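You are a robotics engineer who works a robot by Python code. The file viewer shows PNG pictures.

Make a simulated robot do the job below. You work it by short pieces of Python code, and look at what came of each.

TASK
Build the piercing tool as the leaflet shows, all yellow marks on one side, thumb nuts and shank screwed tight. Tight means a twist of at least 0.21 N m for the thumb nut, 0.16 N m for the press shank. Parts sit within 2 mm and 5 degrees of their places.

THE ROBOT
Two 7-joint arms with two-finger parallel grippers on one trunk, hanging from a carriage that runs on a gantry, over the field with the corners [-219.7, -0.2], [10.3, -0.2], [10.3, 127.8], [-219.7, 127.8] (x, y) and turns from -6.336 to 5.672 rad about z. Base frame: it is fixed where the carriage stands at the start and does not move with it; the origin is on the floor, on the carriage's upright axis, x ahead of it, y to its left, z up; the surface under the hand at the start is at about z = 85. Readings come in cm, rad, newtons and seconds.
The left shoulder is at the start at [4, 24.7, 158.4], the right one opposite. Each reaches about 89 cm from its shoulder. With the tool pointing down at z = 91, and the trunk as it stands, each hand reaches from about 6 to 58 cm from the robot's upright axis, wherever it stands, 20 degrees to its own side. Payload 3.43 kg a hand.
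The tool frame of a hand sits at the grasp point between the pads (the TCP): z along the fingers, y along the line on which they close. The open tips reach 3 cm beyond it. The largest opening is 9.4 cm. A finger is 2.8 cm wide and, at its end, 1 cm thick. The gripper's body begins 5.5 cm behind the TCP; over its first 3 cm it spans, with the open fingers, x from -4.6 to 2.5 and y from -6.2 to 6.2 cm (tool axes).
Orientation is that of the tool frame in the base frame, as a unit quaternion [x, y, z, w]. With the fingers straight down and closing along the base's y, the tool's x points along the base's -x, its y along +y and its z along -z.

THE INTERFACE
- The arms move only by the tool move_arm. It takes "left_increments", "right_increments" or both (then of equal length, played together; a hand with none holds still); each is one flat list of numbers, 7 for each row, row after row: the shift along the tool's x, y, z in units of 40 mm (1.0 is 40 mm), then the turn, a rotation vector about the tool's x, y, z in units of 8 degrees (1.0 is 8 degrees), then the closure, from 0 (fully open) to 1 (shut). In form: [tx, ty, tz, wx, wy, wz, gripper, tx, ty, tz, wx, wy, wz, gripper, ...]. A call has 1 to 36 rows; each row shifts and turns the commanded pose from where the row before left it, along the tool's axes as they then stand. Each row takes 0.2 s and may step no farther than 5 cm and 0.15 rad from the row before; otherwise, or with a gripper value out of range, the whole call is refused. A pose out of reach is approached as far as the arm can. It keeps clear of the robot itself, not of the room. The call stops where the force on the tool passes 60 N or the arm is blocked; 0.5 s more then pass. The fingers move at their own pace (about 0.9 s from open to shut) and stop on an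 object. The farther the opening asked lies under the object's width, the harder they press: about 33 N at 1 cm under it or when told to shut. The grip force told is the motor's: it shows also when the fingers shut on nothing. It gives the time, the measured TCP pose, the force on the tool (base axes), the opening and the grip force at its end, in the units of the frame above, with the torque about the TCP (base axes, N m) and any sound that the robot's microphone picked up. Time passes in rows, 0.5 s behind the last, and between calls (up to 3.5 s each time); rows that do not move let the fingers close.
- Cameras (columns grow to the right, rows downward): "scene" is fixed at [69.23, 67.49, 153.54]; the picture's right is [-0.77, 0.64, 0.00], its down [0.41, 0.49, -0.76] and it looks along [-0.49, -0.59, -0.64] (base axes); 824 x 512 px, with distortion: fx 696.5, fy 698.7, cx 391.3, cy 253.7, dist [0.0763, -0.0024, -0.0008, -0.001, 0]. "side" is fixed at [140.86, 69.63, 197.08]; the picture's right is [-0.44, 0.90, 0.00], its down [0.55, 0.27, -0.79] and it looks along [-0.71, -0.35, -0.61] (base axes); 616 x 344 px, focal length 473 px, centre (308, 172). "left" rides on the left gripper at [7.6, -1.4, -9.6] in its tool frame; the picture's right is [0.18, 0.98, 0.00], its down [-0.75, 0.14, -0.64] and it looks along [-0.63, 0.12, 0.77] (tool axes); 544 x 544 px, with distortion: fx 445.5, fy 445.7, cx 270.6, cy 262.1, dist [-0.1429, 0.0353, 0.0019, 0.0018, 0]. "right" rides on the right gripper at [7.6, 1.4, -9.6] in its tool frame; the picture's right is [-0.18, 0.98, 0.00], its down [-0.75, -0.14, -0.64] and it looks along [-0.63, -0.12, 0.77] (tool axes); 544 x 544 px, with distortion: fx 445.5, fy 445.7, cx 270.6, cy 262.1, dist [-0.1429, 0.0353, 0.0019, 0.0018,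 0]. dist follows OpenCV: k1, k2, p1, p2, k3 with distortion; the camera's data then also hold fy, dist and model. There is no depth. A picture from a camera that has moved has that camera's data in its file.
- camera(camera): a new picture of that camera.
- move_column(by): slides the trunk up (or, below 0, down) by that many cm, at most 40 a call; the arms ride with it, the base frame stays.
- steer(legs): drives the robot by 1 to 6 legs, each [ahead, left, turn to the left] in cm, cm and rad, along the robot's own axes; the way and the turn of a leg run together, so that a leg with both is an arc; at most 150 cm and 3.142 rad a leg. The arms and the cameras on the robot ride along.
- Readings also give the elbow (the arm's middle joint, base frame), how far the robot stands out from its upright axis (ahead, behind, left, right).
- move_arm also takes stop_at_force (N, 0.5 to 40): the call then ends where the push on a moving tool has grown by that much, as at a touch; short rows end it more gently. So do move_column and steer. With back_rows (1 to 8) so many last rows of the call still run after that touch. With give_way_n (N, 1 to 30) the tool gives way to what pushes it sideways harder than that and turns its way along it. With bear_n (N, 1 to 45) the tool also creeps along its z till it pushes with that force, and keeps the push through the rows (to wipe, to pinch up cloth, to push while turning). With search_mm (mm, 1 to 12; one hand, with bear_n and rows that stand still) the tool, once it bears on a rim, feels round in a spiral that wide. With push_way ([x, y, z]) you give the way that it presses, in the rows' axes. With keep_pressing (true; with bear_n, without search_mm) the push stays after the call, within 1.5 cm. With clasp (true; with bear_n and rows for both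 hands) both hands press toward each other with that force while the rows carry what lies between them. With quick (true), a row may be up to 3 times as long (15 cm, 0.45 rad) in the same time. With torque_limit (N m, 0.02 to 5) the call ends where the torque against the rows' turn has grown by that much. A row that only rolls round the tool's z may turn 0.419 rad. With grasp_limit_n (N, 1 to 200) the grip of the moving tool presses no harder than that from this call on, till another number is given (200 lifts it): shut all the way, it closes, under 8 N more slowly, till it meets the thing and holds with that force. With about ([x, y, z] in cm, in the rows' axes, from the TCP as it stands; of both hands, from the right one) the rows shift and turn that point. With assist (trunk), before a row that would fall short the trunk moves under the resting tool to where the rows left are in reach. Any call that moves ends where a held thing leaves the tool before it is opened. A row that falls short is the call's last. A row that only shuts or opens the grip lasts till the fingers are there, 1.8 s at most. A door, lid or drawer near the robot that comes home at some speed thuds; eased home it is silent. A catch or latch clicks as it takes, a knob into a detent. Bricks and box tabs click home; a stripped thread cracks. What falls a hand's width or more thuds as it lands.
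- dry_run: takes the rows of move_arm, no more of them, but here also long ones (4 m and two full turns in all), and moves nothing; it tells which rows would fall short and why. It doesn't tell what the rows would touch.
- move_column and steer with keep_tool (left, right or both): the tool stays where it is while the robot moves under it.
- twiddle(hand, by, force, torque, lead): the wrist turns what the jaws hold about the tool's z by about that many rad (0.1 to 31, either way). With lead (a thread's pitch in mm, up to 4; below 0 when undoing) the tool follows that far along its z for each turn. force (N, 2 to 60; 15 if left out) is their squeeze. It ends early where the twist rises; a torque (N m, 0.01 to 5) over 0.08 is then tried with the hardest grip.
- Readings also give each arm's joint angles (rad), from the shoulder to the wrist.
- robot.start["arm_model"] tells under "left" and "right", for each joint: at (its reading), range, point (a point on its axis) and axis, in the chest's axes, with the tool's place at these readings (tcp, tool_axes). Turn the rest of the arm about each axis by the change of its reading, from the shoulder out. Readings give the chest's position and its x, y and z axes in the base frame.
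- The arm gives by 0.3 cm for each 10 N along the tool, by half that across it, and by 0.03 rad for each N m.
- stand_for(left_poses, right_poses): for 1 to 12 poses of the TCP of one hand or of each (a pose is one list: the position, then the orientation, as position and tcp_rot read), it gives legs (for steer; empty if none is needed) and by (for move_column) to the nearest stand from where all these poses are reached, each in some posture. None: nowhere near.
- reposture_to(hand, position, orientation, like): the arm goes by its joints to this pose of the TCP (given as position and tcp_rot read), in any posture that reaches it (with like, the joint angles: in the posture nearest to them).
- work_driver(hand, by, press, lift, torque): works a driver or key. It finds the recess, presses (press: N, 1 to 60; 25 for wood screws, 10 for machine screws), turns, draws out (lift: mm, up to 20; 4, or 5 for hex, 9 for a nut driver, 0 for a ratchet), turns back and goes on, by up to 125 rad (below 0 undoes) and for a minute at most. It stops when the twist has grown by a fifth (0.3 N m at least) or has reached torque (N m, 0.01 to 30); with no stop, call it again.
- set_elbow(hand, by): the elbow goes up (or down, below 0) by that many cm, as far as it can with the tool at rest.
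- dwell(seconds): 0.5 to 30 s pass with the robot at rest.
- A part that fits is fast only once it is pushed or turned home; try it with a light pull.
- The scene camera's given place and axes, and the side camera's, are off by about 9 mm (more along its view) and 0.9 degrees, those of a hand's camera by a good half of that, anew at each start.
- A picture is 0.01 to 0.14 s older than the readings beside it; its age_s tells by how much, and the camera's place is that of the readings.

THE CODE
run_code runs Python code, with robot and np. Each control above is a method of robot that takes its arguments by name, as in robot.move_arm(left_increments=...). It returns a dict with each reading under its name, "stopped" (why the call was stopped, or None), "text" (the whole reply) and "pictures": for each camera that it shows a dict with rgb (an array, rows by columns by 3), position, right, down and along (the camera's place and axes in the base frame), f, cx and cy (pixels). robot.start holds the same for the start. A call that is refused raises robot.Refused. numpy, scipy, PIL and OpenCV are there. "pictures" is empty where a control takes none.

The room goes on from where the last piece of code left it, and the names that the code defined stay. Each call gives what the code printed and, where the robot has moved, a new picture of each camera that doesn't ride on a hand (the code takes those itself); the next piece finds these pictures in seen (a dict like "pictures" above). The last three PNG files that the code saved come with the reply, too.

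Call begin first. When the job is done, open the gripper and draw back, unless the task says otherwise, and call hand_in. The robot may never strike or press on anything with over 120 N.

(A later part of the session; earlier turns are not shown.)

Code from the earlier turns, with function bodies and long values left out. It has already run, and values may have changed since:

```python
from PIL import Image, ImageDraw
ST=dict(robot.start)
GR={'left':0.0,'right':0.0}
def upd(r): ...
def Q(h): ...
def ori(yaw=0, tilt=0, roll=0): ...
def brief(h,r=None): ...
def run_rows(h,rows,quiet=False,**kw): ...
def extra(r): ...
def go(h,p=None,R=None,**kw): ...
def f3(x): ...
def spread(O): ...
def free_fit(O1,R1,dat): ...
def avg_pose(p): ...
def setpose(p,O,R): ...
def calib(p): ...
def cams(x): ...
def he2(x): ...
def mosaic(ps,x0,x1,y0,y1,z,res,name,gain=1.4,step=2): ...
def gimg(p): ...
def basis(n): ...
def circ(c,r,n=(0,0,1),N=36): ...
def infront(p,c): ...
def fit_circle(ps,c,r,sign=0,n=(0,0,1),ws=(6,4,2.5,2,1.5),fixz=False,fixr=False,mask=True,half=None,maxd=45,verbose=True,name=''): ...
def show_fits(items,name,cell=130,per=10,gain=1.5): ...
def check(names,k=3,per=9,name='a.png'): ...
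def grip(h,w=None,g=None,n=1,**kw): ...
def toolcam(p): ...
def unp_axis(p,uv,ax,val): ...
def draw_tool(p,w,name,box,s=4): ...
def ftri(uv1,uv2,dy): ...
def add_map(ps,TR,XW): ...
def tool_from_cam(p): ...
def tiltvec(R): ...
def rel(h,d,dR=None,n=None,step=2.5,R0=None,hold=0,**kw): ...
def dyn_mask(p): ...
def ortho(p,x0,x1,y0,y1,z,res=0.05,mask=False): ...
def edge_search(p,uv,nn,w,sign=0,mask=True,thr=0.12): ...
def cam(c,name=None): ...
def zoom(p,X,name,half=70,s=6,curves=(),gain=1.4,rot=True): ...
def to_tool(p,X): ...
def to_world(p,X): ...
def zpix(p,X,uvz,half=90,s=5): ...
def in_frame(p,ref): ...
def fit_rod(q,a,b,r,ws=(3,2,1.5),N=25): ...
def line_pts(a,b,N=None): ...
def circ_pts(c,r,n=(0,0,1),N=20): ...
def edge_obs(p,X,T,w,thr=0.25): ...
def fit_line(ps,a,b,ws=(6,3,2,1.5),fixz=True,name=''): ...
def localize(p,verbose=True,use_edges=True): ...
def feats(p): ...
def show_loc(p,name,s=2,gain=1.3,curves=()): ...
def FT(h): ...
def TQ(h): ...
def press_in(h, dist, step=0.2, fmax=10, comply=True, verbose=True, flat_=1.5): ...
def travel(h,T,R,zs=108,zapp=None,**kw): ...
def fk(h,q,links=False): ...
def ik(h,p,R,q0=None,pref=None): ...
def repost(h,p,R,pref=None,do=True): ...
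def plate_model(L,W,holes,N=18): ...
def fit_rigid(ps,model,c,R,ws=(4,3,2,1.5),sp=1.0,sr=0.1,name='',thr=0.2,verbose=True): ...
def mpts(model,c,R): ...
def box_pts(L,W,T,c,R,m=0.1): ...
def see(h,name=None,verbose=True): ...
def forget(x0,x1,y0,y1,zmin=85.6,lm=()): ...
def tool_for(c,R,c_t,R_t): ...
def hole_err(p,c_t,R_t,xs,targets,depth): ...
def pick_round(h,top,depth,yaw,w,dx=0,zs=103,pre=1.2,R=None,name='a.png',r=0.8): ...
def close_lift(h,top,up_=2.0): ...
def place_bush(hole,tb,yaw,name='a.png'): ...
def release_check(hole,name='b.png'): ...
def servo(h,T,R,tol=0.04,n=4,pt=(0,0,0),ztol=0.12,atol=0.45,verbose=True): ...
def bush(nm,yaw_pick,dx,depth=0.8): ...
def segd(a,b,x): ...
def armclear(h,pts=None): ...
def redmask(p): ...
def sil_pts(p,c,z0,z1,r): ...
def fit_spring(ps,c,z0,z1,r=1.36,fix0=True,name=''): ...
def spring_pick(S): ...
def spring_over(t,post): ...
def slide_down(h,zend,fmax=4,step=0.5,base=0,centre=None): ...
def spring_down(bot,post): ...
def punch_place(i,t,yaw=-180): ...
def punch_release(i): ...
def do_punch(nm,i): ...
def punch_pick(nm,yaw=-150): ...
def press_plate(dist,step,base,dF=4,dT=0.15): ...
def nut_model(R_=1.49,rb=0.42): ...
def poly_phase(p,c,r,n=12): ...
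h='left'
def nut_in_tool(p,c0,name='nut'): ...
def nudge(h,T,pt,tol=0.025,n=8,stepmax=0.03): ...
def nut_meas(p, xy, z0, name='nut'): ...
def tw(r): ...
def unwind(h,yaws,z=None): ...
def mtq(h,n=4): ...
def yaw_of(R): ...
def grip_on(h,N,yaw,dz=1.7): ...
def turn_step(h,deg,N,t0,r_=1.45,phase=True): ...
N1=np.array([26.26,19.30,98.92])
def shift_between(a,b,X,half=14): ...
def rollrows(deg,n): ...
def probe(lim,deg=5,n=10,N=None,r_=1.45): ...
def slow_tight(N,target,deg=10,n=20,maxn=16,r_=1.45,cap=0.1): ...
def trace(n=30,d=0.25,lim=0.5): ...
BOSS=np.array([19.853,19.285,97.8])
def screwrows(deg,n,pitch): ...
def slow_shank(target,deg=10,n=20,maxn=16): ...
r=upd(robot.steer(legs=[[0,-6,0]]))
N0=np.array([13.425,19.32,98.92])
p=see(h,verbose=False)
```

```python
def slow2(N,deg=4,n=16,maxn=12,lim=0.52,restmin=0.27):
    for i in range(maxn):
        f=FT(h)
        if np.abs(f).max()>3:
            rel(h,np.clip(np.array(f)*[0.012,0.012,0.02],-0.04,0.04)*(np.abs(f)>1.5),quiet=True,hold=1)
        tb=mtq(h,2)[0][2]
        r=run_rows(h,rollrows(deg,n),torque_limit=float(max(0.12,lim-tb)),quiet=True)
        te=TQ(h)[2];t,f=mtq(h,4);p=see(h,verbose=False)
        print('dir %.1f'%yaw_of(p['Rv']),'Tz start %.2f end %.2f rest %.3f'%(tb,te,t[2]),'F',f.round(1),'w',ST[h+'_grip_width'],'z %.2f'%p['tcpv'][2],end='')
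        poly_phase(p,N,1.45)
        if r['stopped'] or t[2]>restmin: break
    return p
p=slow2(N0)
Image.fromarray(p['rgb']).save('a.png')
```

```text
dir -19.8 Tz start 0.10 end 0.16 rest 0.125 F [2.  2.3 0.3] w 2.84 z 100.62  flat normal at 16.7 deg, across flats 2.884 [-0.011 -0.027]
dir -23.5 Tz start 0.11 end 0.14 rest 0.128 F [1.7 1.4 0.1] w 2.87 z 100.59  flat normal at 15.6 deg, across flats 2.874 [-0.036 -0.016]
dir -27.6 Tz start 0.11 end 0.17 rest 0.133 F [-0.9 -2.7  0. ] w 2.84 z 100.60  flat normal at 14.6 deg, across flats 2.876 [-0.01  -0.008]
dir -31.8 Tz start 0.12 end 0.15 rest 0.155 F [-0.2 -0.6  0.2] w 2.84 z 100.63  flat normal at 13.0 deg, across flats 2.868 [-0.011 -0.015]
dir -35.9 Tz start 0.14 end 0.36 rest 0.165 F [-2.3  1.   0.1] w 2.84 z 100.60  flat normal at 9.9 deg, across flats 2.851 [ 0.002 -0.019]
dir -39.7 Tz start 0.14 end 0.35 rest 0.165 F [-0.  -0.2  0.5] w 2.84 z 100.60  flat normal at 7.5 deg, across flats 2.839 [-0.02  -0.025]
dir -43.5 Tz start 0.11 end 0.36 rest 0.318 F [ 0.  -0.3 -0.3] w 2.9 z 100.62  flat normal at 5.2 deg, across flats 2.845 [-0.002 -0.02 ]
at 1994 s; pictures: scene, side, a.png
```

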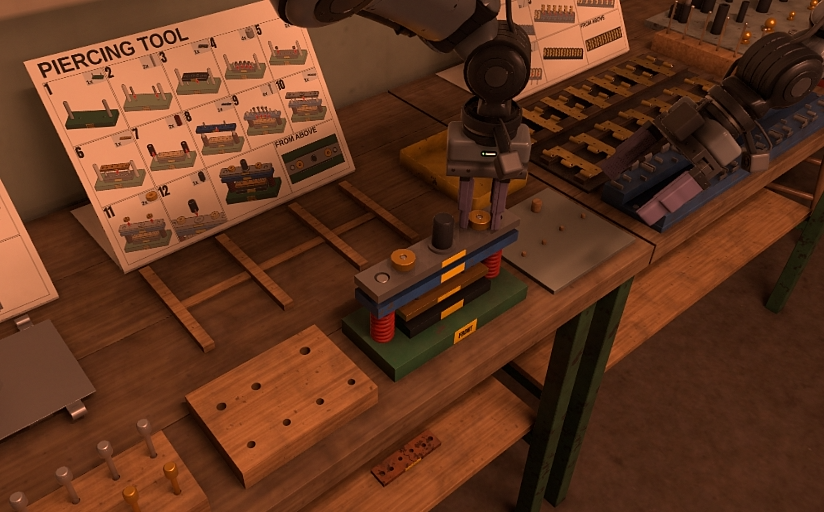

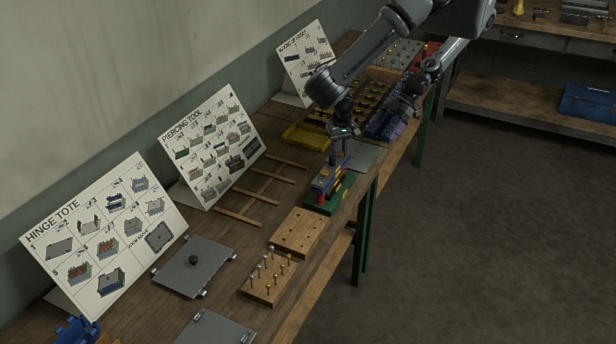

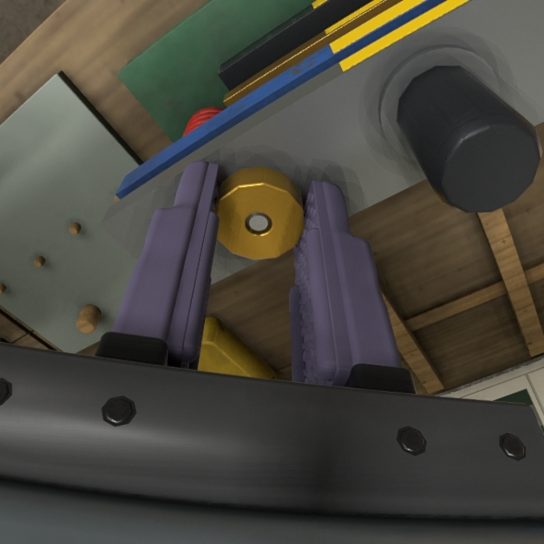

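```python
for i in range(6): print(mtq(h,2)[0][2].round(3),end=' ')
p=see(h,verbose=False);poly_phase(p,N0,1.45)
for i in range(6):
    run_rows(h,rollrows(-0.3,1)+[[0]*6+[GR[h]]],quiet=True);tz=mtq(h,2)[0][2];print('unload',tz)
    if tz<0.04: break
robot.dwell(seconds=2)
o=trace(12,0.25,0.42)
for i in range(6): print(mtq(h,1)[0][2],end=' ')
p=see(h,verbose=False);poly_phase(p,N0,1.45);brief(h)
```

```text
0.31 0.275 0.255 0.285 0.255 0.25   flat normal at 5.3 deg, across flats 2.847 [-0.003 -0.017]
unload 0.005
0 t 2004.6 cmd 0.25 dir -43.59 Tz 0.27 F [-0.5  1.3  0. ]
1 t 2005.1 cmd 0.50 dir -43.59 Tz 0.24 F [-0.4 -0.5 -0.6]
2 t 2005.6 cmd 0.75 dir -43.95 Tz 0.29 F [-0.6  0.   0.1]
3 t 2005.8 cmd 1.00 dir -43.95 Tz 0.32 F [-0.6 -1.5  0.3]
4 t 2006.2 cmd 1.25 dir -44.46 Tz 0.34 F [ 0.2 -0.4 -0.1]
5 t 2006.6 cmd 1.50 dir -44.46 Tz 0.35 F [-1.2  1.7  1.9]
6 t 2006.9 cmd 1.75 dir -44.82 Tz 0.34 F [-1.1  1.7  0.8]
7 t 2007.2 cmd 2.00 dir -45.08 Tz 0.32 F [-1.7  1.8  0.6]
8 t 2007.5 cmd 2.25 dir -45.33 Tz 0.32 F [-2.1  2.1  0.1]
9 t 2007.8 cmd 2.50 dir -45.44 Tz 0.31 F [-2.5  2.6  0.3]
10 t 2008.1 cmd 2.75 dir -45.84 Tz 0.34 F [-2.5  1.3  0.2]
11 t 2008.4 cmd 3.00 dir -45.95 Tz 0.32 F [-1.6  1.1  0.1]
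0.34 0.31 0.35 0.29 0.27 0.26   flat normal at 5.6 deg, across flats 2.864 [-0.004 -0.01 ]
left t 2011.5 pos [ 13.49  19.29 100.71] rot(deg) [   0.15    0.44 -135.95] F [-2.0, 1.9, 0.3] T [0.01, -0.01, 0.26] w 2.91 gf 33.0 stop: None
at 2011 s; pictures: scene, side
```

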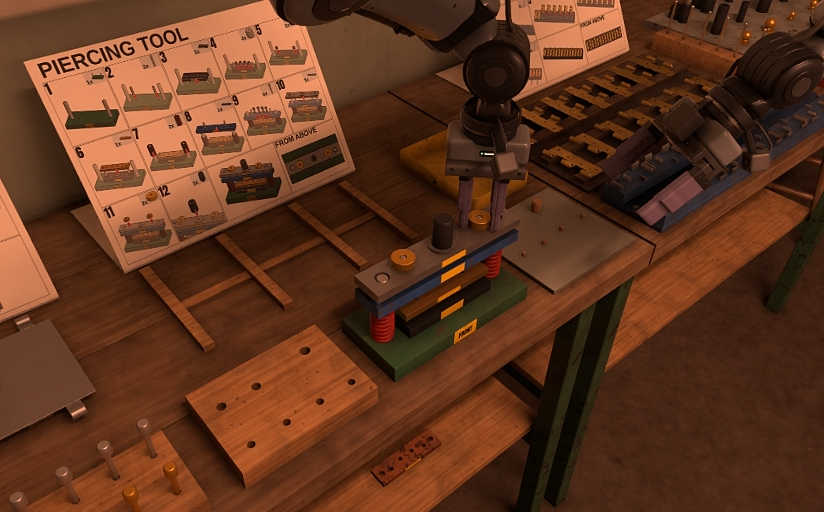

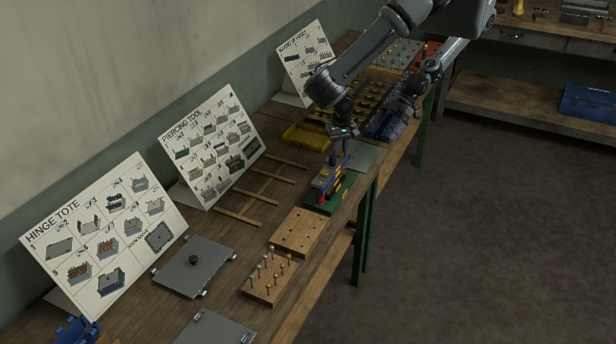

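```python
p=slow2(N0,deg=4,n=16,maxn=8,lim=0.5,restmin=0.42)
Image.fromarray(p['rgb']).save('a.png')
```

```text
dir -50.5 Tz start 0.27 end 0.23 rest 0.198 F [-0.1  0.2  0.4] w 2.9 z 100.65  flat normal at 5.1 deg, across flats 2.890 [ 0.028 -0.023]
dir -54.4 Tz start 0.17 end 0.14 rest 0.095 F [-0.2  0.3  0.2] w 2.84 z 100.64  flat normal at 5.2 deg, across flats 2.906 [0.063 0.001]
dir -58.5 Tz start 0.08 end 0.30 rest 0.255 F [0.1 0.4 3.6] w 2.83 z 100.59  flat normal at 4.9 deg, across flats 2.908 [0.051 0.011]
dir -62.0 Tz start 0.22 end 0.41 rest 0.365 F [-0.1  0.1  0.4] w 2.85 z 100.61  flat normal at 29.4 deg, across flats 2.935 [0.041 0.03 ]
   >> stopped in row 16 (left hand): the torque grew by the amount asked; the commanded pose is now the measured one
dir -65.7 Tz start 0.34 end 0.06 rest 0.040 F [-0.1 -0.3  0.2] w 2.86 z 100.67  flat normal at 27.0 deg, across flats 2.960 [ 0.055 -0.002]
at 2049 s; pictures: scene, side, a.png
```

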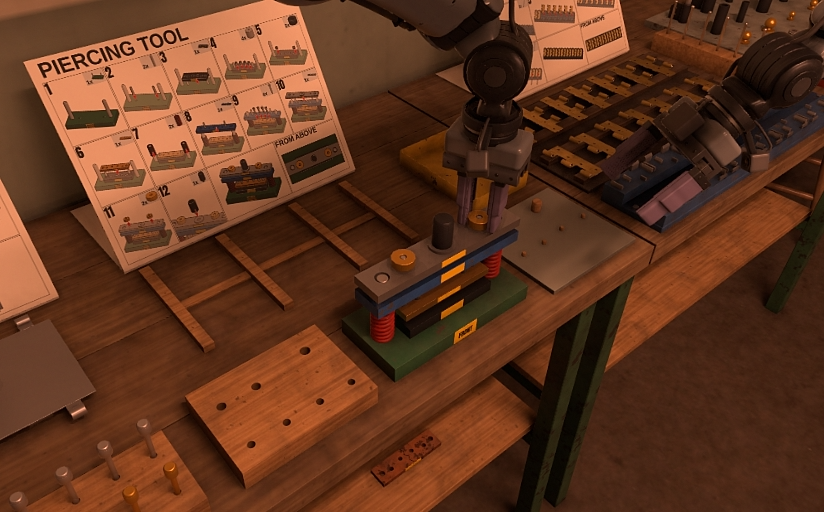

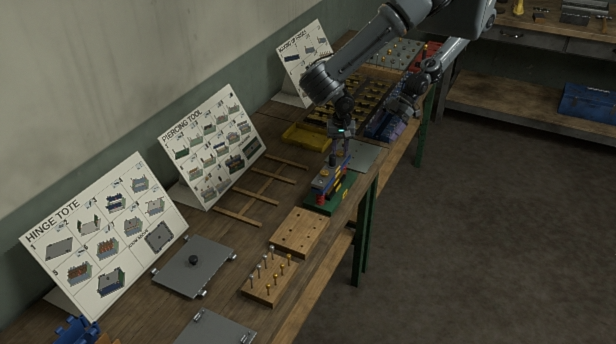

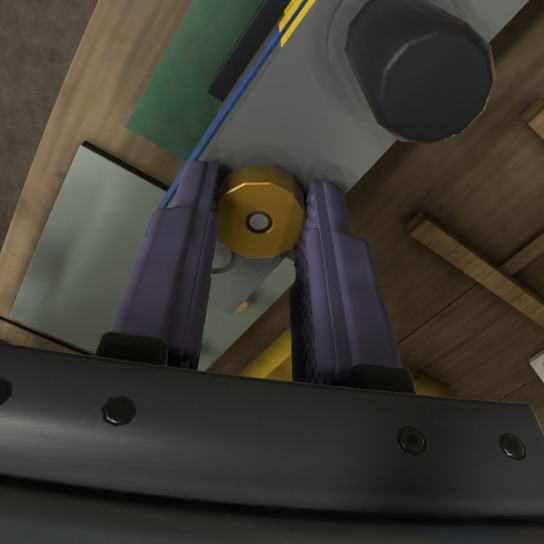

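```python
p=see(h,verbose=False);poly_phase(p,N0,1.45)
o=trace(6,0.25,0.30)
for i in range(6): print(mtq(h,2)[0][2].round(3),end=' ')
p=see(h,verbose=False);poly_phase(p,N0,1.45)
def unload():
    for i in range(6):
        tz=mtq(h,2)[0][2]
        if tz<0.1: break
        run_rows(h,rollrows(-0.25,1)+[[0]*6+[GR[h]]],quiet=True)
    print('left at',tz)
unload()
grip(h,4.2,n=1)
rel(h,(0,0,6.0),step=0.7,quiet=True,stop_at_force=5)
go(h,(13.44,19.3,106.7),ori(-100),quiet=True)
p=see(h,'a.png');PH0=poly_phase(p,N0,1.45)
r=upd(robot.steer(legs=[[0,6,0]]));extra(r)
go(h,(26.24,19.3,106.7),ori(-95),quiet=True)
go(h,(26.24,19.3,103.5),ori(-95),step=1.0,stop_at_force=4)
p=see(h,'b.png')
f=fit_circle([p],N1,1.47,fixz=True,half=1,name='nut1 rim');ph=poly_phase(p,N1,1.45)
```

```text
flat normal at 25.8 deg, across flats 2.968 [0.06  0.001]
0 t 2049.4 cmd 0.25 dir -65.76 Tz 0.03 F [-0.3 -0.1 -0.6]
1 t 2049.8 cmd 0.50 dir -65.76 Tz 0.28 F [ 0.2 -0.3  0.4]
2 t 2050.1 cmd 0.75 dir -65.76 Tz 0.27 F [0.1 0.8 1.4]
3 t 2050.5 cmd 1.00 dir -65.76 Tz 0.50 F [-0.4  0.4 -0.1]
0.45 0.475 0.46 0.45 0.435 0.46   flat normal at 5.2 deg, across flats 2.851 [ 0.013 -0.028]
left at 0.02
left t 2061.4 pos [ 13.31  19.29 100.63] rot(deg) [   0.     -0.16 -155.87] F [0.2, 0.2, 0.3] T [0.03, 0.0, 0.02] w 4.16 gf 0.2 stop: None
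  loc left 600 inl (55, 124) / 73 158 tcp [ 13.615  19.362 106.626] rot [  0.01  -0.04 -10.07] corr [-0.002  0.086 -0.033]
  flat normal at 5.5 deg, across flats 2.878 [-0.009  0.003]
left t 2071.1 pos [ 26.48  19.32 103.58] rot(deg) [  0.    -0.13 -95.11] F [0.1, -0.2, 0.8] T [-0.03, -0.02, -0.03] w 4.16 gf 0.1 stop: None
  loc left 601 inl (53, 46) / 67 82 tcp [ 26.615  19.267 103.483] rot [ 0.   -0.16 -5.08] corr [ 0.063  0.003 -0.04 ]
nut1 rim c [26.217 19.265 98.92 ] dia 2.908 views 1 med 0.008
  flat normal at 26.9 deg, across flats 2.888 [-0.042 -0.027]
at 2071 s; pictures: scene, side, a.png, b.png
```

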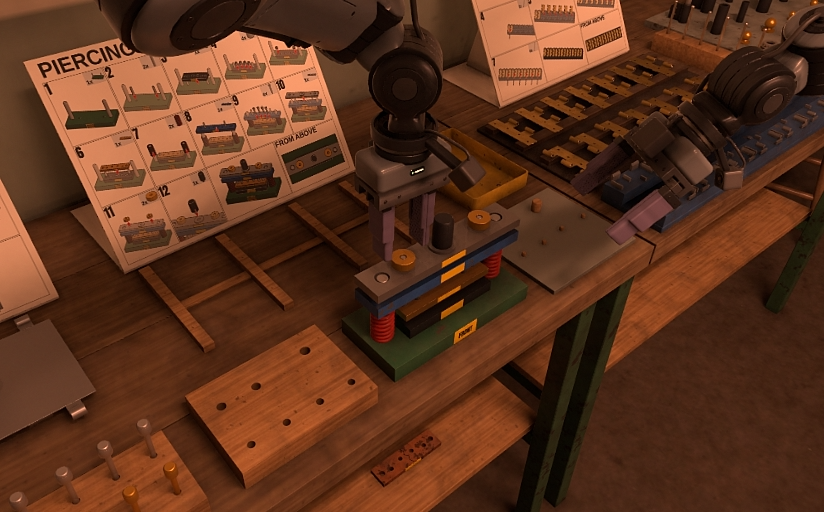

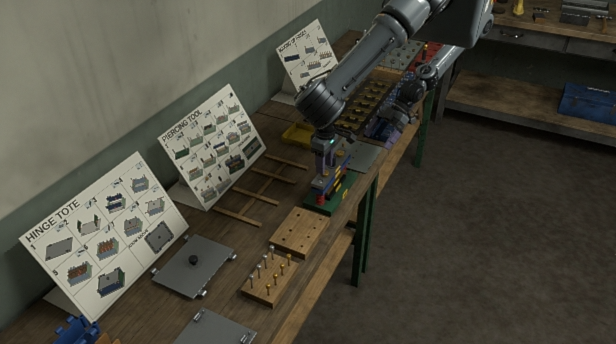

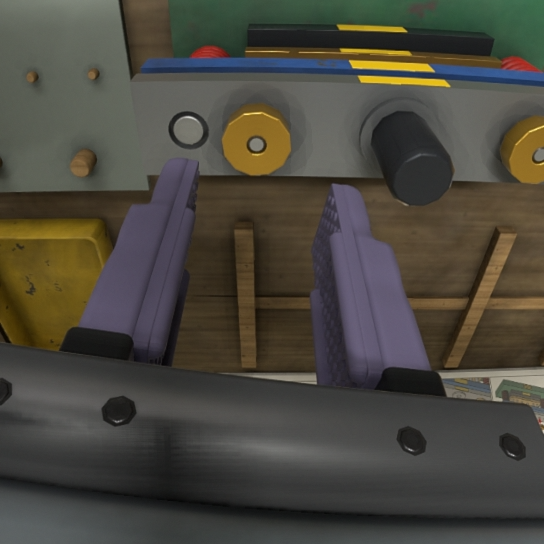

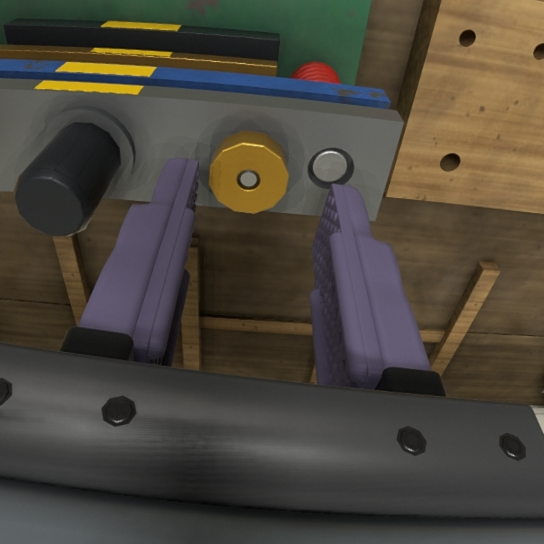

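```python
N1=np.array([26.23,19.28,98.92])
t0=grip_on(h,N1,-103)
o=trace(10,0.2,0.28)
for i in range(5): print(mtq(h,2)[0][2].round(3),end=' ')
p=see(h,verbose=False);poly_phase(p,N1,1.45)
unload()
grip(h,4.2,n=1)
rel(h,(0,0,6.0),step=0.7,quiet=True,stop_at_force=5)
p=see(h,'a.png');PH1=poly_phase(p,N1,1.45)
```

```text
part in tool [0.007 0.074 1.721]
  zero [-0.007 -0.005  0.013] [-0.125  0.15   0.05 ]
left t 2077.4 pos [ 26.25  19.32 100.65] rot(deg) [   0.     -0.13 -103.32] F [1.6, -0.5, -0.5] T [-0.01, 0.04, 0.01] w 2.87 gf 32.2 stop: None
0 t 2077.7 cmd 0.20 dir -13.32 Tz 0.09 F [ 1.5 -0.4  0.7]
1 t 2078.0 cmd 0.40 dir -13.32 Tz -0.02 F [ 1.2  0.  -0.6]
2 t 2078.4 cmd 0.60 dir -13.32 Tz 0.20 F [ 0.9 -0.4  0.4]
3 t 2078.6 cmd 0.80 dir -13.32 Tz 0.25 F [ 1.6 -1.3  0.1]
4 t 2079.1 cmd 1.00 dir -13.49 Tz 0.45 F [ 0.2 -0.4  1.3]
0.3 0.255 0.255 0.24 0.22   flat normal at 28.2 deg, across flats 2.877 [-0.011 -0.073]
left at 0.095
left t 2089.1 pos [ 26.3   19.39 100.56] rot(deg) [   0.      0.   -103.97] F [0.0, -0.4, 0.1] T [0.0, -0.02, 0.01] w 4.23 gf 0.0 stop: None
  loc left 608 inl (59, 58) / 88 123 tcp [ 26.229  19.277 106.742] rot [ -0.08  -0.2  -13.84] corr [-0.017  0.081 -0.015]
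  flat normal at 27.0 deg, across flats 2.876 [ 0.002 -0.024]
at 2092 s; pictures: scene, side, a.png
```

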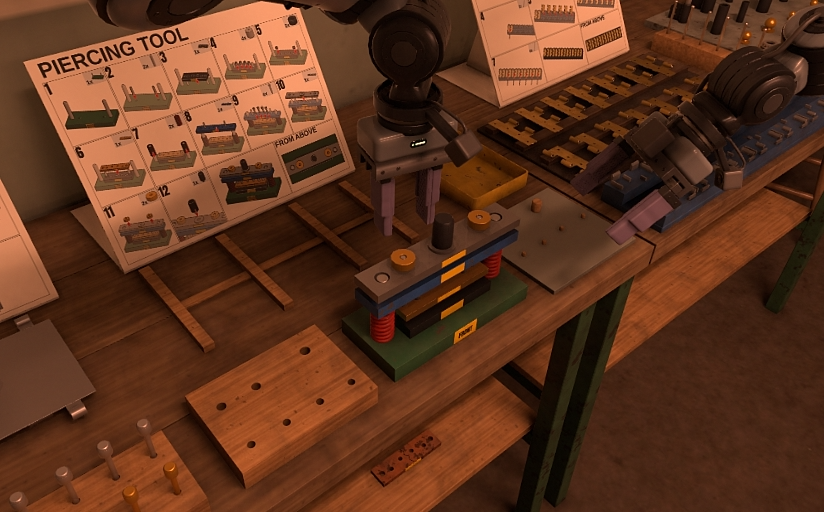

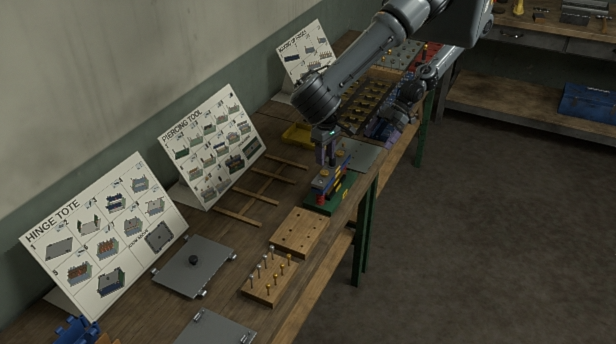

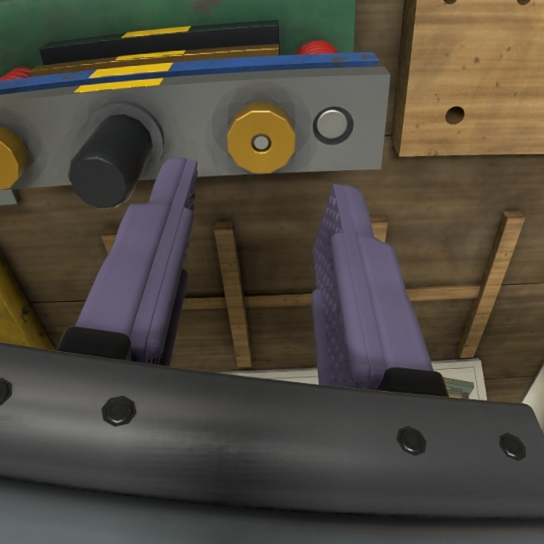

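```python
go(h,(19.85,19.3,106.7),ori(-100),quiet=True)
p=see(h,verbose=False);poly_near(p,BOSS,1.27)
go(h,(19.85,19.3,106.0),ori(-140),quiet=True)
SK=np.array([19.86,19.29,101.72])
go(h,(19.85,19.3,105.5),ori(-180),quiet=True)
t0=grip_on(h,SK,-180,dz=0.55)
r=run_rows(h,screwrows(-12,24,0.175),torque_limit=0.42,quiet=True);brief(h)
p=see(h,'a.png');poly_near(p,BOSS,1.27)
```

```text
flat normal at 0.0 deg, across flats 2.612 [ 0.01  -0.016]
  part in tool [-0.003 -0.041  0.623]
  zero [-0.003  0.018  0.007] [ 0.2   0.25 -0.15]
left t 2104.0 pos [ 19.84  19.33 102.33] rot(deg) [  0.18  -0.   180.  ] F [0.2, 0.1, -0.1] T [-0.05, 0.0, -0.01] w 2.58 gf 33.3 stop: None
left t 2110.0 pos [ 19.8   19.34 102.33] rot(deg) [   0.17    0.   -168.75] F [1.2, 0.9, 0.5] T [-0.02, 0.02, -0.27] w 2.58 gf 33.4 stop: None
  loc left 618 inl (8, 74) / 22 143 tcp [ 19.863  19.321 102.3  ] rot [  0.09  -0.2  -78.63] corr [ 0.029  0.015 -0.067]
  flat normal at 9.1 deg, across flats 2.623 [-0.011 -0.013]
at 2110 s; pictures: scene, side, a.png
```

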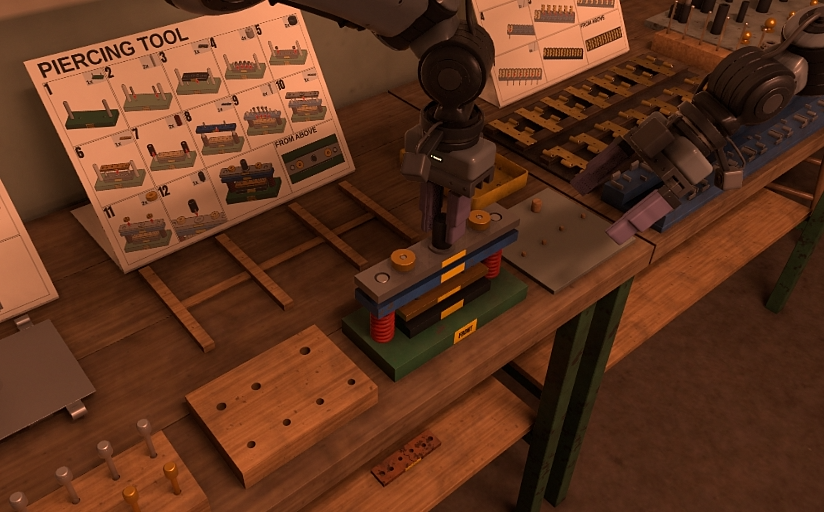

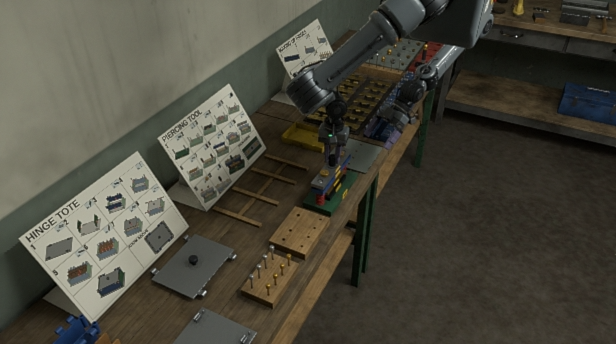

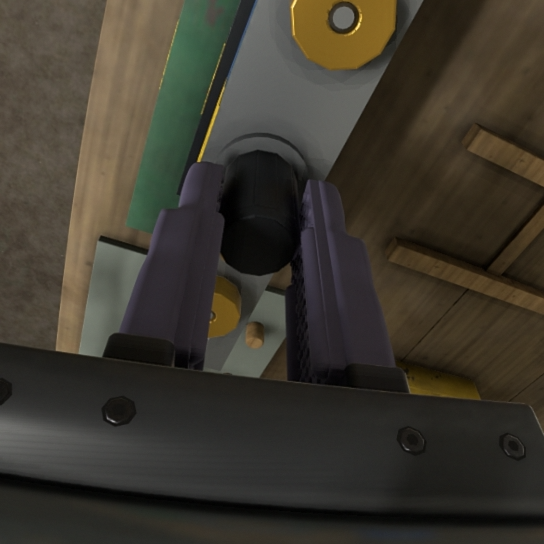

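```python
for i in range(4):
    r=run_rows(h,screwrows(-20,12,0.175),torque_limit=0.3,quiet=True);print(yaw_of(Q(h)),TQ(h),FT(h),mtq(h,2)[0][2])
    if r['stopped']: break
r=upd(robot.twiddle(hand='left',by=-8,lead=-1.75,force=15));tw(r)
GR[h]=1-ST['left_grip_width']/9.4
p=see(h,'a.png');pr=see('right')
zoom(pr,BOSS+[0,0,0.6],'b.png',half=40,s=11,curves=[circ(BOSS+[0,0,0.27],1.28)],gain=1.8)
```

```text
-57.95216931631271 [-0.03  0.04 -0.04] [ 2.2 -0.8 -0.3] 0.04
-37.945878854573486 [ 0.19 -0.14 -0.05] [1.  0.8 3.6] -0.015
-18.071779811779816 [ 0.01 -0.06 -0.03] [-0.2  0.7  3.5] -0.035
2.1065919308650067 [ 0.15 -0.13  0.  ] [-0.2  0.1  4.5] 0.01
['t: 2160.1', 'left_position: [19.87, 19.26, 102.46]', 'left_tcp_rot: [-0.097, 0.995, 0.0, 0.003]', 'left_ft_force: [-0.1, 0.2, -0.6]', 'left_mean force: [-0.1, 0.26, 0.18]', 'left_wrist_torque: [0.01, 0.02, 0.02]', 'left_grip_width: 4.1', 'left_gripper_force: 0.0', 'left_joint angles: [-0.335, 0.115, -0.436, 1.824, 0.473, -1.468, 1.742]', 'fingers rolled: -7.994', 'strokes: 4']
  loc left 619 inl (2, 54) / 5 127 tcp [ 19.923  19.28  102.571] rot [  0.32  -0.26 101.17] corr [0.002 0.047 0.059]
  loc right 620 inl (4, 194) / 36 255 tcp [  1.161  29.812 102.227] rot [ 14.82 -47.62  62.59] corr [ 0.071 -0.102  0.059]
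at 2160 s; pictures: scene, side, a.png, b.png
```

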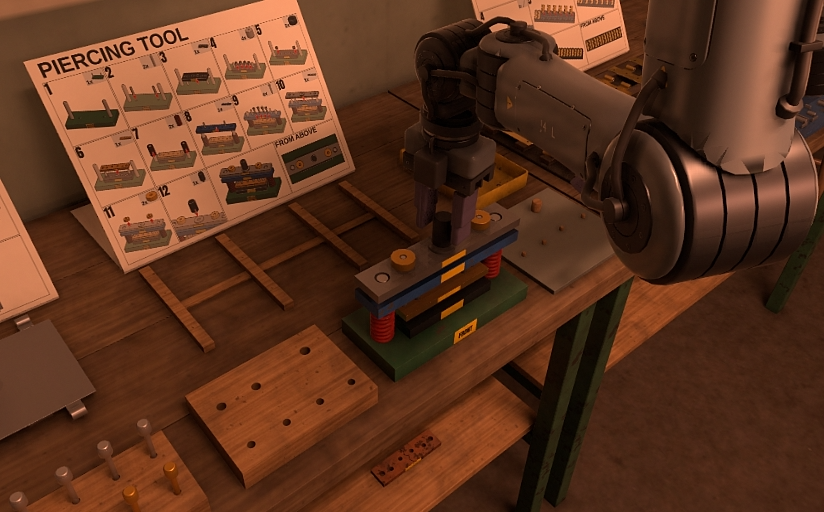

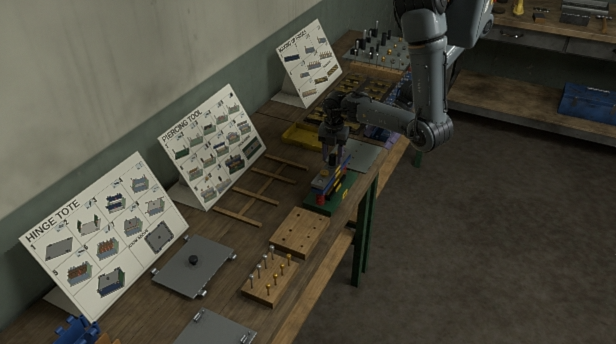

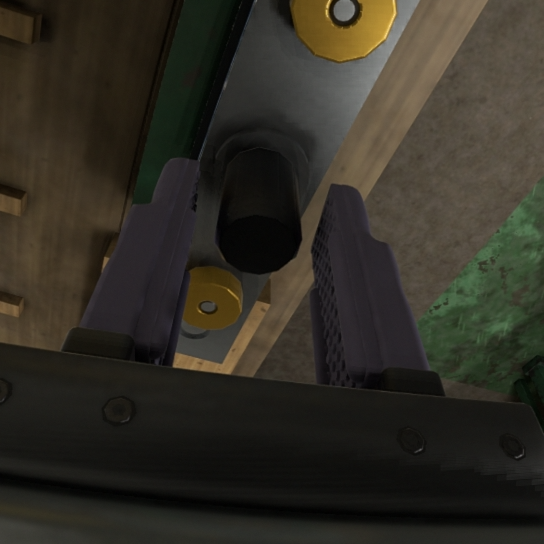

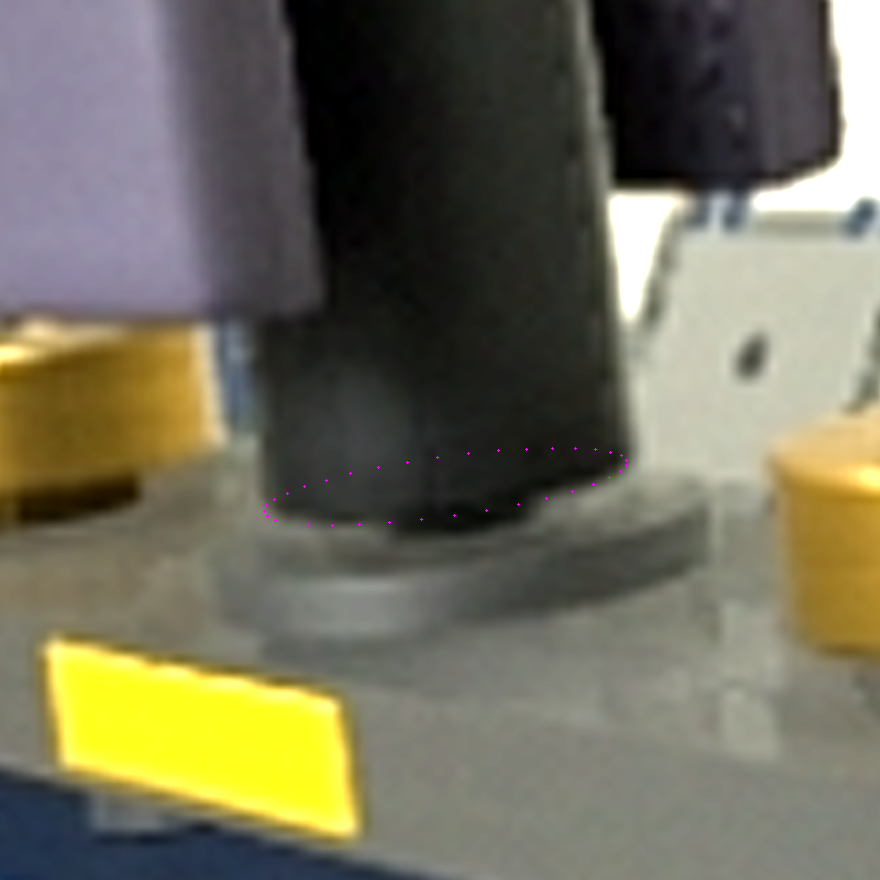

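```python
r=upd(robot.twiddle(hand='left',by=12,lead=1.75,force=15,torque=0.08));tw(r)
GR[h]=1-ST['left_grip_width']/9.4
p=see(h,'a.png');pr=see('right');poly_near(p,BOSS,1.27);print(yaw_of(Q(h))-90)
zoom(pr,BOSS+[0,0,0.6],'b.png',half=40,s=11,curves=[circ(BOSS,1.28)],gain=1.8)
```

```text
['t: 2196.9', 'left_position: [19.79, 19.14, 102.35]', 'left_tcp_rot: [0.766, 0.643, 0.005, -0.002]', 'left_ft_force: [1.4, 0.0, 0.7]', 'left_mean force: [0.01, 0.18, 0.0]', 'left_wrist_torque: [-0.04, 0.03, -0.05]', 'left_grip_width: 4.1', 'left_gripper_force: 0.1', 'left_joint angles: [-0.29, 0.157, -0.26, 1.796, -0.667, -1.459, 0.78]', 'fingers rolled: 9.041', 'strokes: 5', 'stopped: the twist at the wrist rose to the torque asked for']
  loc left 621 inl (33, 77) / 48 111 tcp [ 19.792  19.229 102.272] rot [ 0.55  0.16 -9.99] corr [-0.018  0.086 -0.035]
  loc right 622 inl (4, 190) / 32 253 tcp [  1.156  29.814 102.228] rot [ 14.83 -47.64  62.59] corr [ 0.07 -0.1   0.06]
  flat normal at 10.2 deg, across flats 2.608 [-0.011 -0.025]
-99.97907079062188
at 2197 s; pictures: scene, side, a.png, b.png
```

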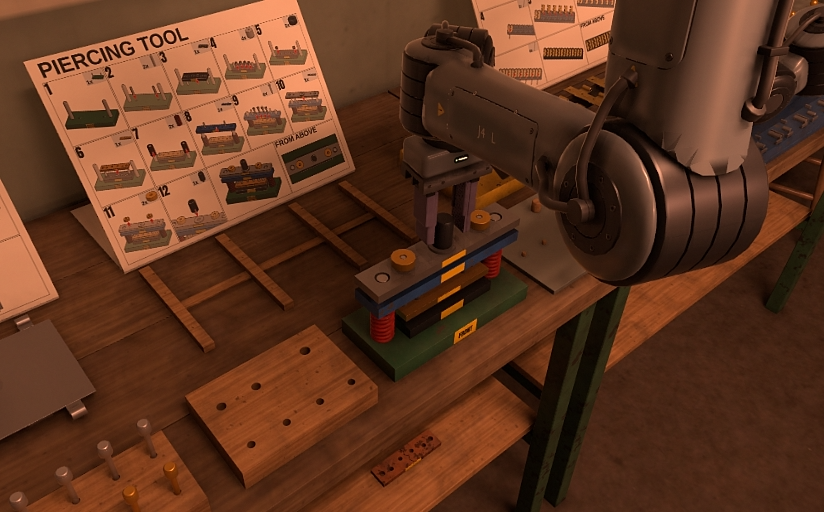

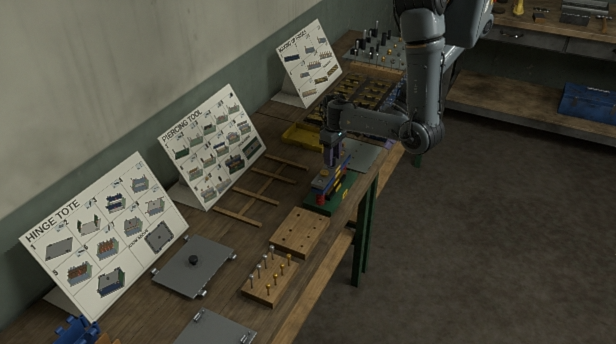

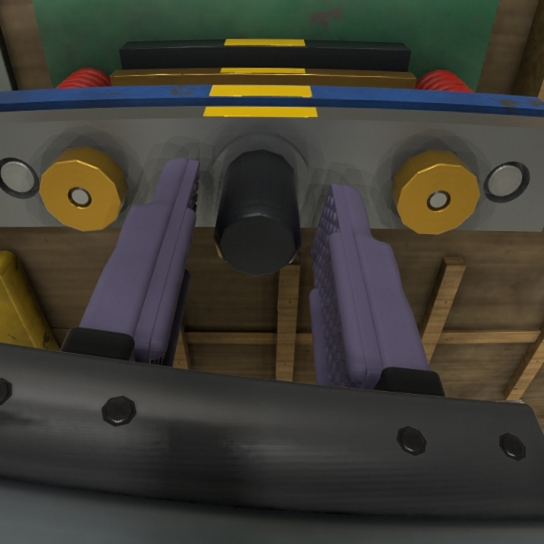

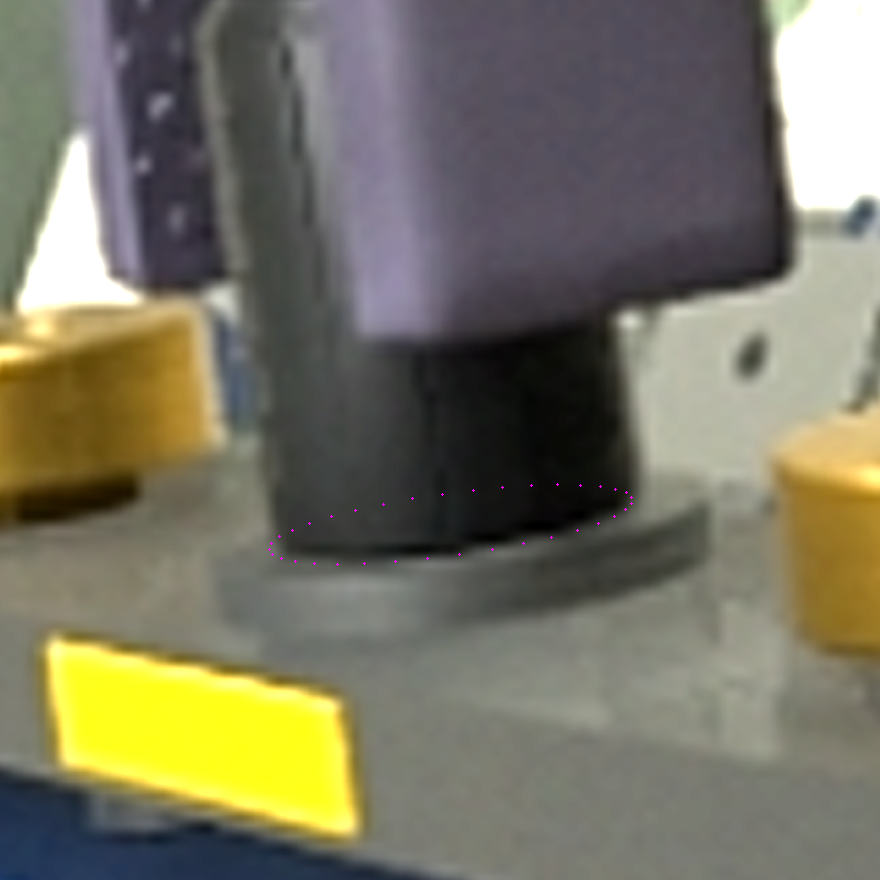

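```python
t0=grip_on(h,SK,-79.8,dz=0.55)
for i in range(14):
    tb=mtq(h,2)[0][2]
    r=run_rows(h,screwrows(3,12,0.1),torque_limit=float(max(0.12,0.42-tb)),quiet=True)
    te=TQ(h)[2];t,f=mtq(h,4);p=see(h,verbose=False)
    print('dir %.1f'%yaw_of(p['Rv']),'Tz start %.2f end %.2f rest %.3f'%(tb,te,t[2]),'F',f.round(1),'w',ST[h+'_grip_width'],end='')
    poly_near(p,BOSS,1.27)
    if r['stopped'] or t[2]>0.34: break
Image.fromarray(p['rgb']).save('a.png')
```

```text
part in tool [-0.056 -0.041  0.581]
  zero [ 0.018 -0.01  -0.   ] [0.15  0.025 0.25 ]
left t 2204.9 pos [ 19.75  19.32 102.42] rot(deg) [ -0.25  -0.37 -79.93] F [-3.1, -0.4, 0.2] T [-0.05, 0.05, -0.01] w 2.57 gf 33.1 stop: None
dir 7.5 Tz start -0.03 end 0.29 rest 0.205 F [-1.8 -2.1  0.1] w 2.57  flat normal at 7.8 deg, across flats 2.581 [-0.015 -0.016]
dir 4.6 Tz start 0.21 end 0.28 rest 0.203 F [-3.   0.2  2.8] w 2.57  flat normal at 5.2 deg, across flats 2.582 [-0.003 -0.027]
dir 1.8 Tz start 0.21 end 0.29 rest 0.218 F [-1.7 -1.3  2.7] w 2.57  flat normal at 2.3 deg, across flats 2.588 [-0.016 -0.025]
   >> stopped in row 10 (left hand): the torque grew by the amount asked; the commanded pose is now the measured one
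dir -0.2 Tz start 0.29 end 0.07 rest 0.020 F [ 0.3 -0.6  0. ] w 2.57  flat normal at 0.4 deg, across flats 2.588 [ 0.008 -0.016]
at 2230 s; pictures: scene, side, a.png
```

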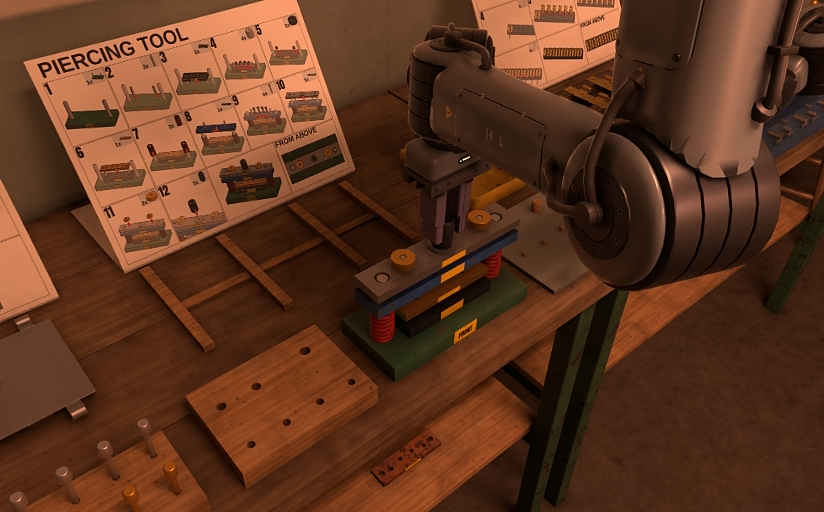

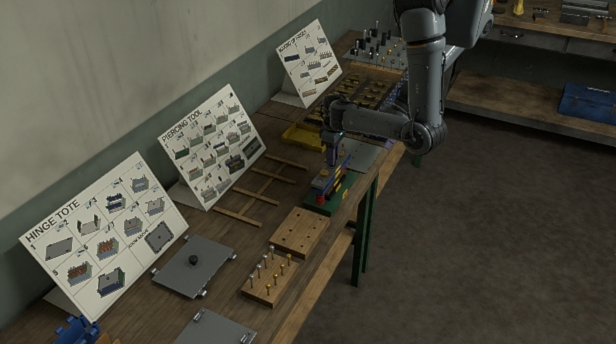

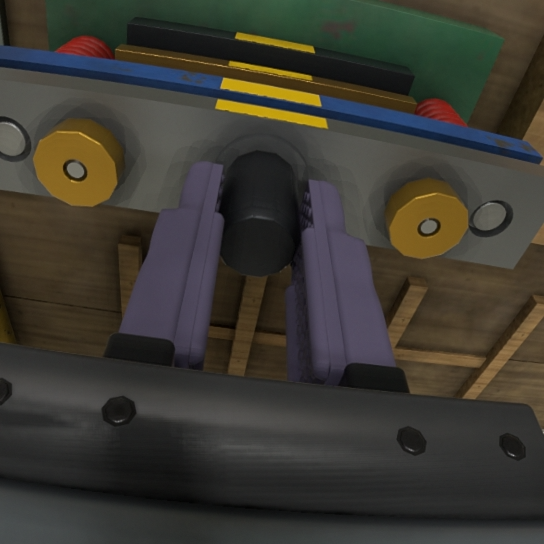

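```python
o=trace(8,0.2,0.28)
for i in range(4): print(mtq(h,2)[0][2].round(3),end=' ')
p=see(h,verbose=False);poly_near(p,BOSS,1.27)
unload()
grip(h,4.6,n=1)
rel(h,(0,0,5.0),step=0.7,quiet=True,stop_at_force=5)
grip(h,g=0.0,n=1,quiet=True)
go(h,(19.85,22.0,109),ori(-90),quiet=True)
pf1=see(h,'a.png')
poly_near(pf1,BOSS,1.27);poly_phase(pf1,N0,1.45);poly_phase(pf1,N1,1.45)
pr=see('right')
zoom(pr,[19.85,19.31,95],'b.png',half=165,s=3,gain=1.6)
print(ST['left_joint angles'])
```

```text
0 t 2230.3 cmd 0.20 dir -0.32 Tz 0.13 F [-1.   0.1 -0.5]
1 t 2230.6 cmd 0.40 dir -0.32 Tz 0.21 F [ 0.5 -1.2  0.1]
2 t 2230.9 cmd 0.60 dir -0.32 Tz 0.30 F [-0.5  1.3  0.3]
0.29 0.285 0.205 0.255   flat normal at 0.5 deg, across flats 2.588 [ 0.016 -0.024]
left at 0.0
left t 2239.8 pos [ 19.76  19.32 102.41] rot(deg) [ -0.13   0.   -90.32] F [0.1, -0.4, -1.1] T [0.03, 0.0, 0.0] w 4.58 gf 0.0 stop: None
  loc left 637 inl (52, 142) / 70 190 tcp [ 19.96   21.981 109.005] rot [-0.15 -0.05 -0.27] corr [-0.018  0.029 -0.068]
  flat normal at 29.8 deg, across flats 2.595 [ 0.014 -0.04 ]
  flat normal at 6.8 deg, across flats 2.898 [ 0.005 -0.018]
  flat normal at 27.5 deg, across flats 2.901 [-0.017 -0.048]
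  loc right 638 inl (5, 189) / 34 252 tcp [  1.166  29.794 102.235] rot [ 14.84 -47.62  62.57] corr [ 0.041 -0.12   0.097]
[-0.452, 0.045, -0.166, 2.073, -0.607, -1.628, 0.768]
at 2244 s; pictures: scene, side, a.png, b.png
```

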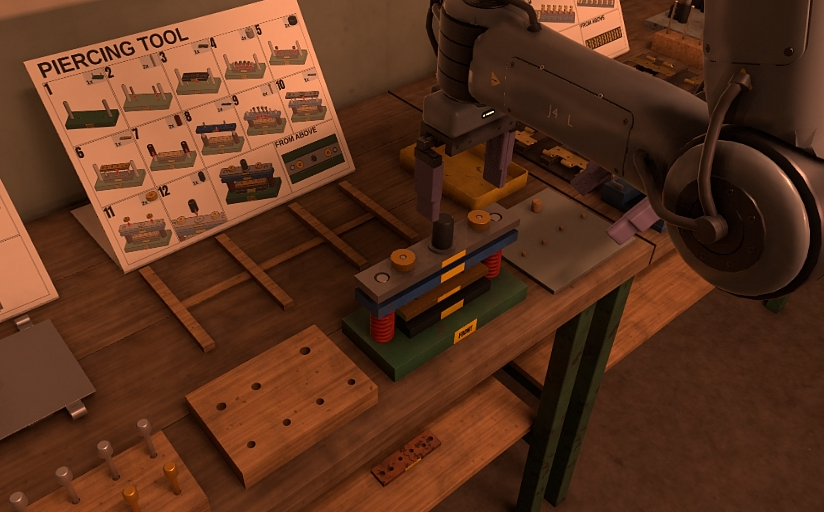

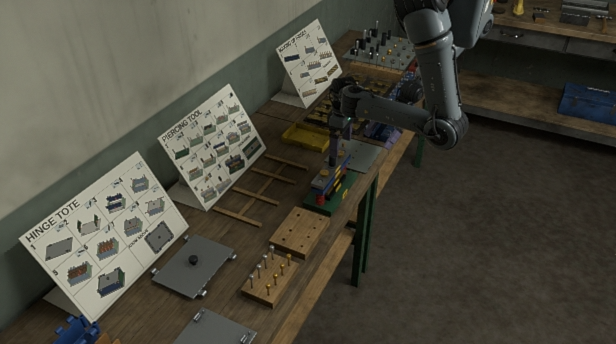

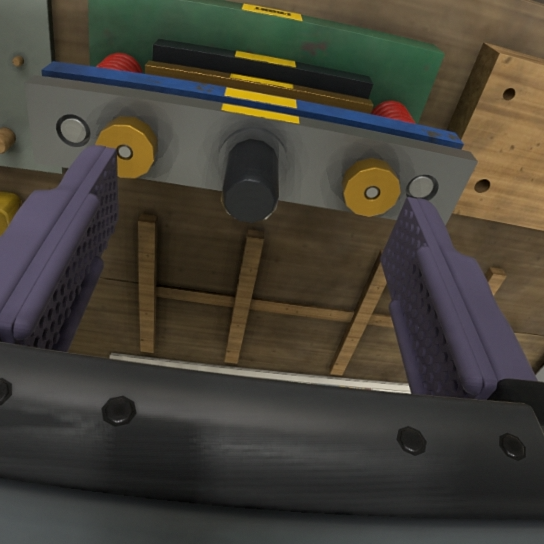

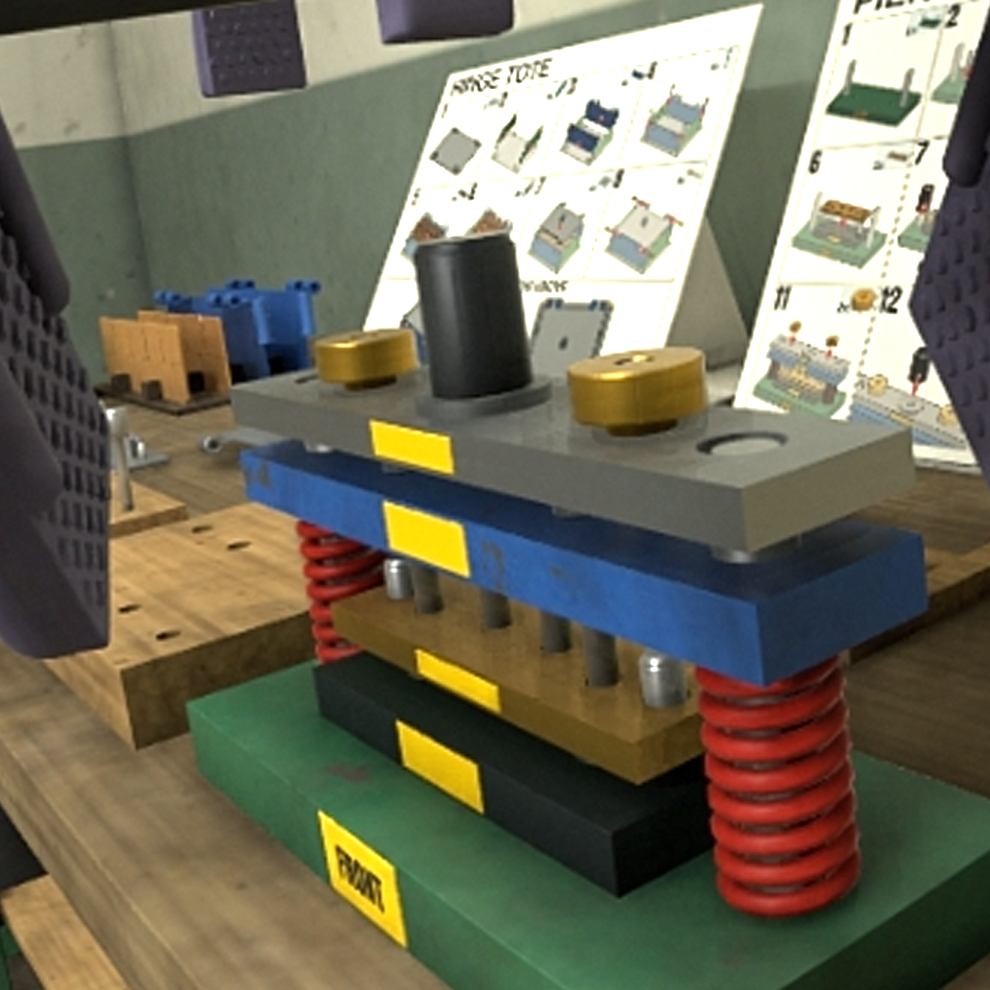

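```python
r=upd(robot.steer(legs=[[-18,0,0]]));extra(r);brief('left');brief('right')
go('right',(-20,42,108),ori(-50,20),quiet=True)
go(h,(19.85,38,102),ori(-90,35),quiet=True)
pf2=see(h)
im=np.clip(pf2['rgb'][::-1,::-1]*1.4,0,255).astype(np.uint8)
Image.fromarray(im).resize((1088,1088),Image.BICUBIC).save('a.png')
zoom(pf2,[19.85,21.6,94],'b.png',half=200,s=3,gain=1.5)
```

```text
left t 2245.9 pos [ 20.04  39.71 108.94] rot(deg) [ -0.13  -0.13 -90.  ] F [-0.2, -0.3, 0.3] T [-0.01, -0.01, -0.02] w 9.44 gf 0.0 stop: None
right t 2245.9 pos [  1.08  47.47 102.27] rot(deg) [-10.8  -44.29 -25.76] F [0.2, -0.3, -0.1] T [-0.01, -0.01, 0.03] w 9.38 gf 0.1 stop: None
  loc left 639 inl (12, 185) / 32 244 tcp [ 19.767  37.866 102.188] rot [-27.42 -27.06  -0.14] corr [-0.067  0.026 -0.032]
at 2251 s; pictures: scene, side, a.png, b.png
```

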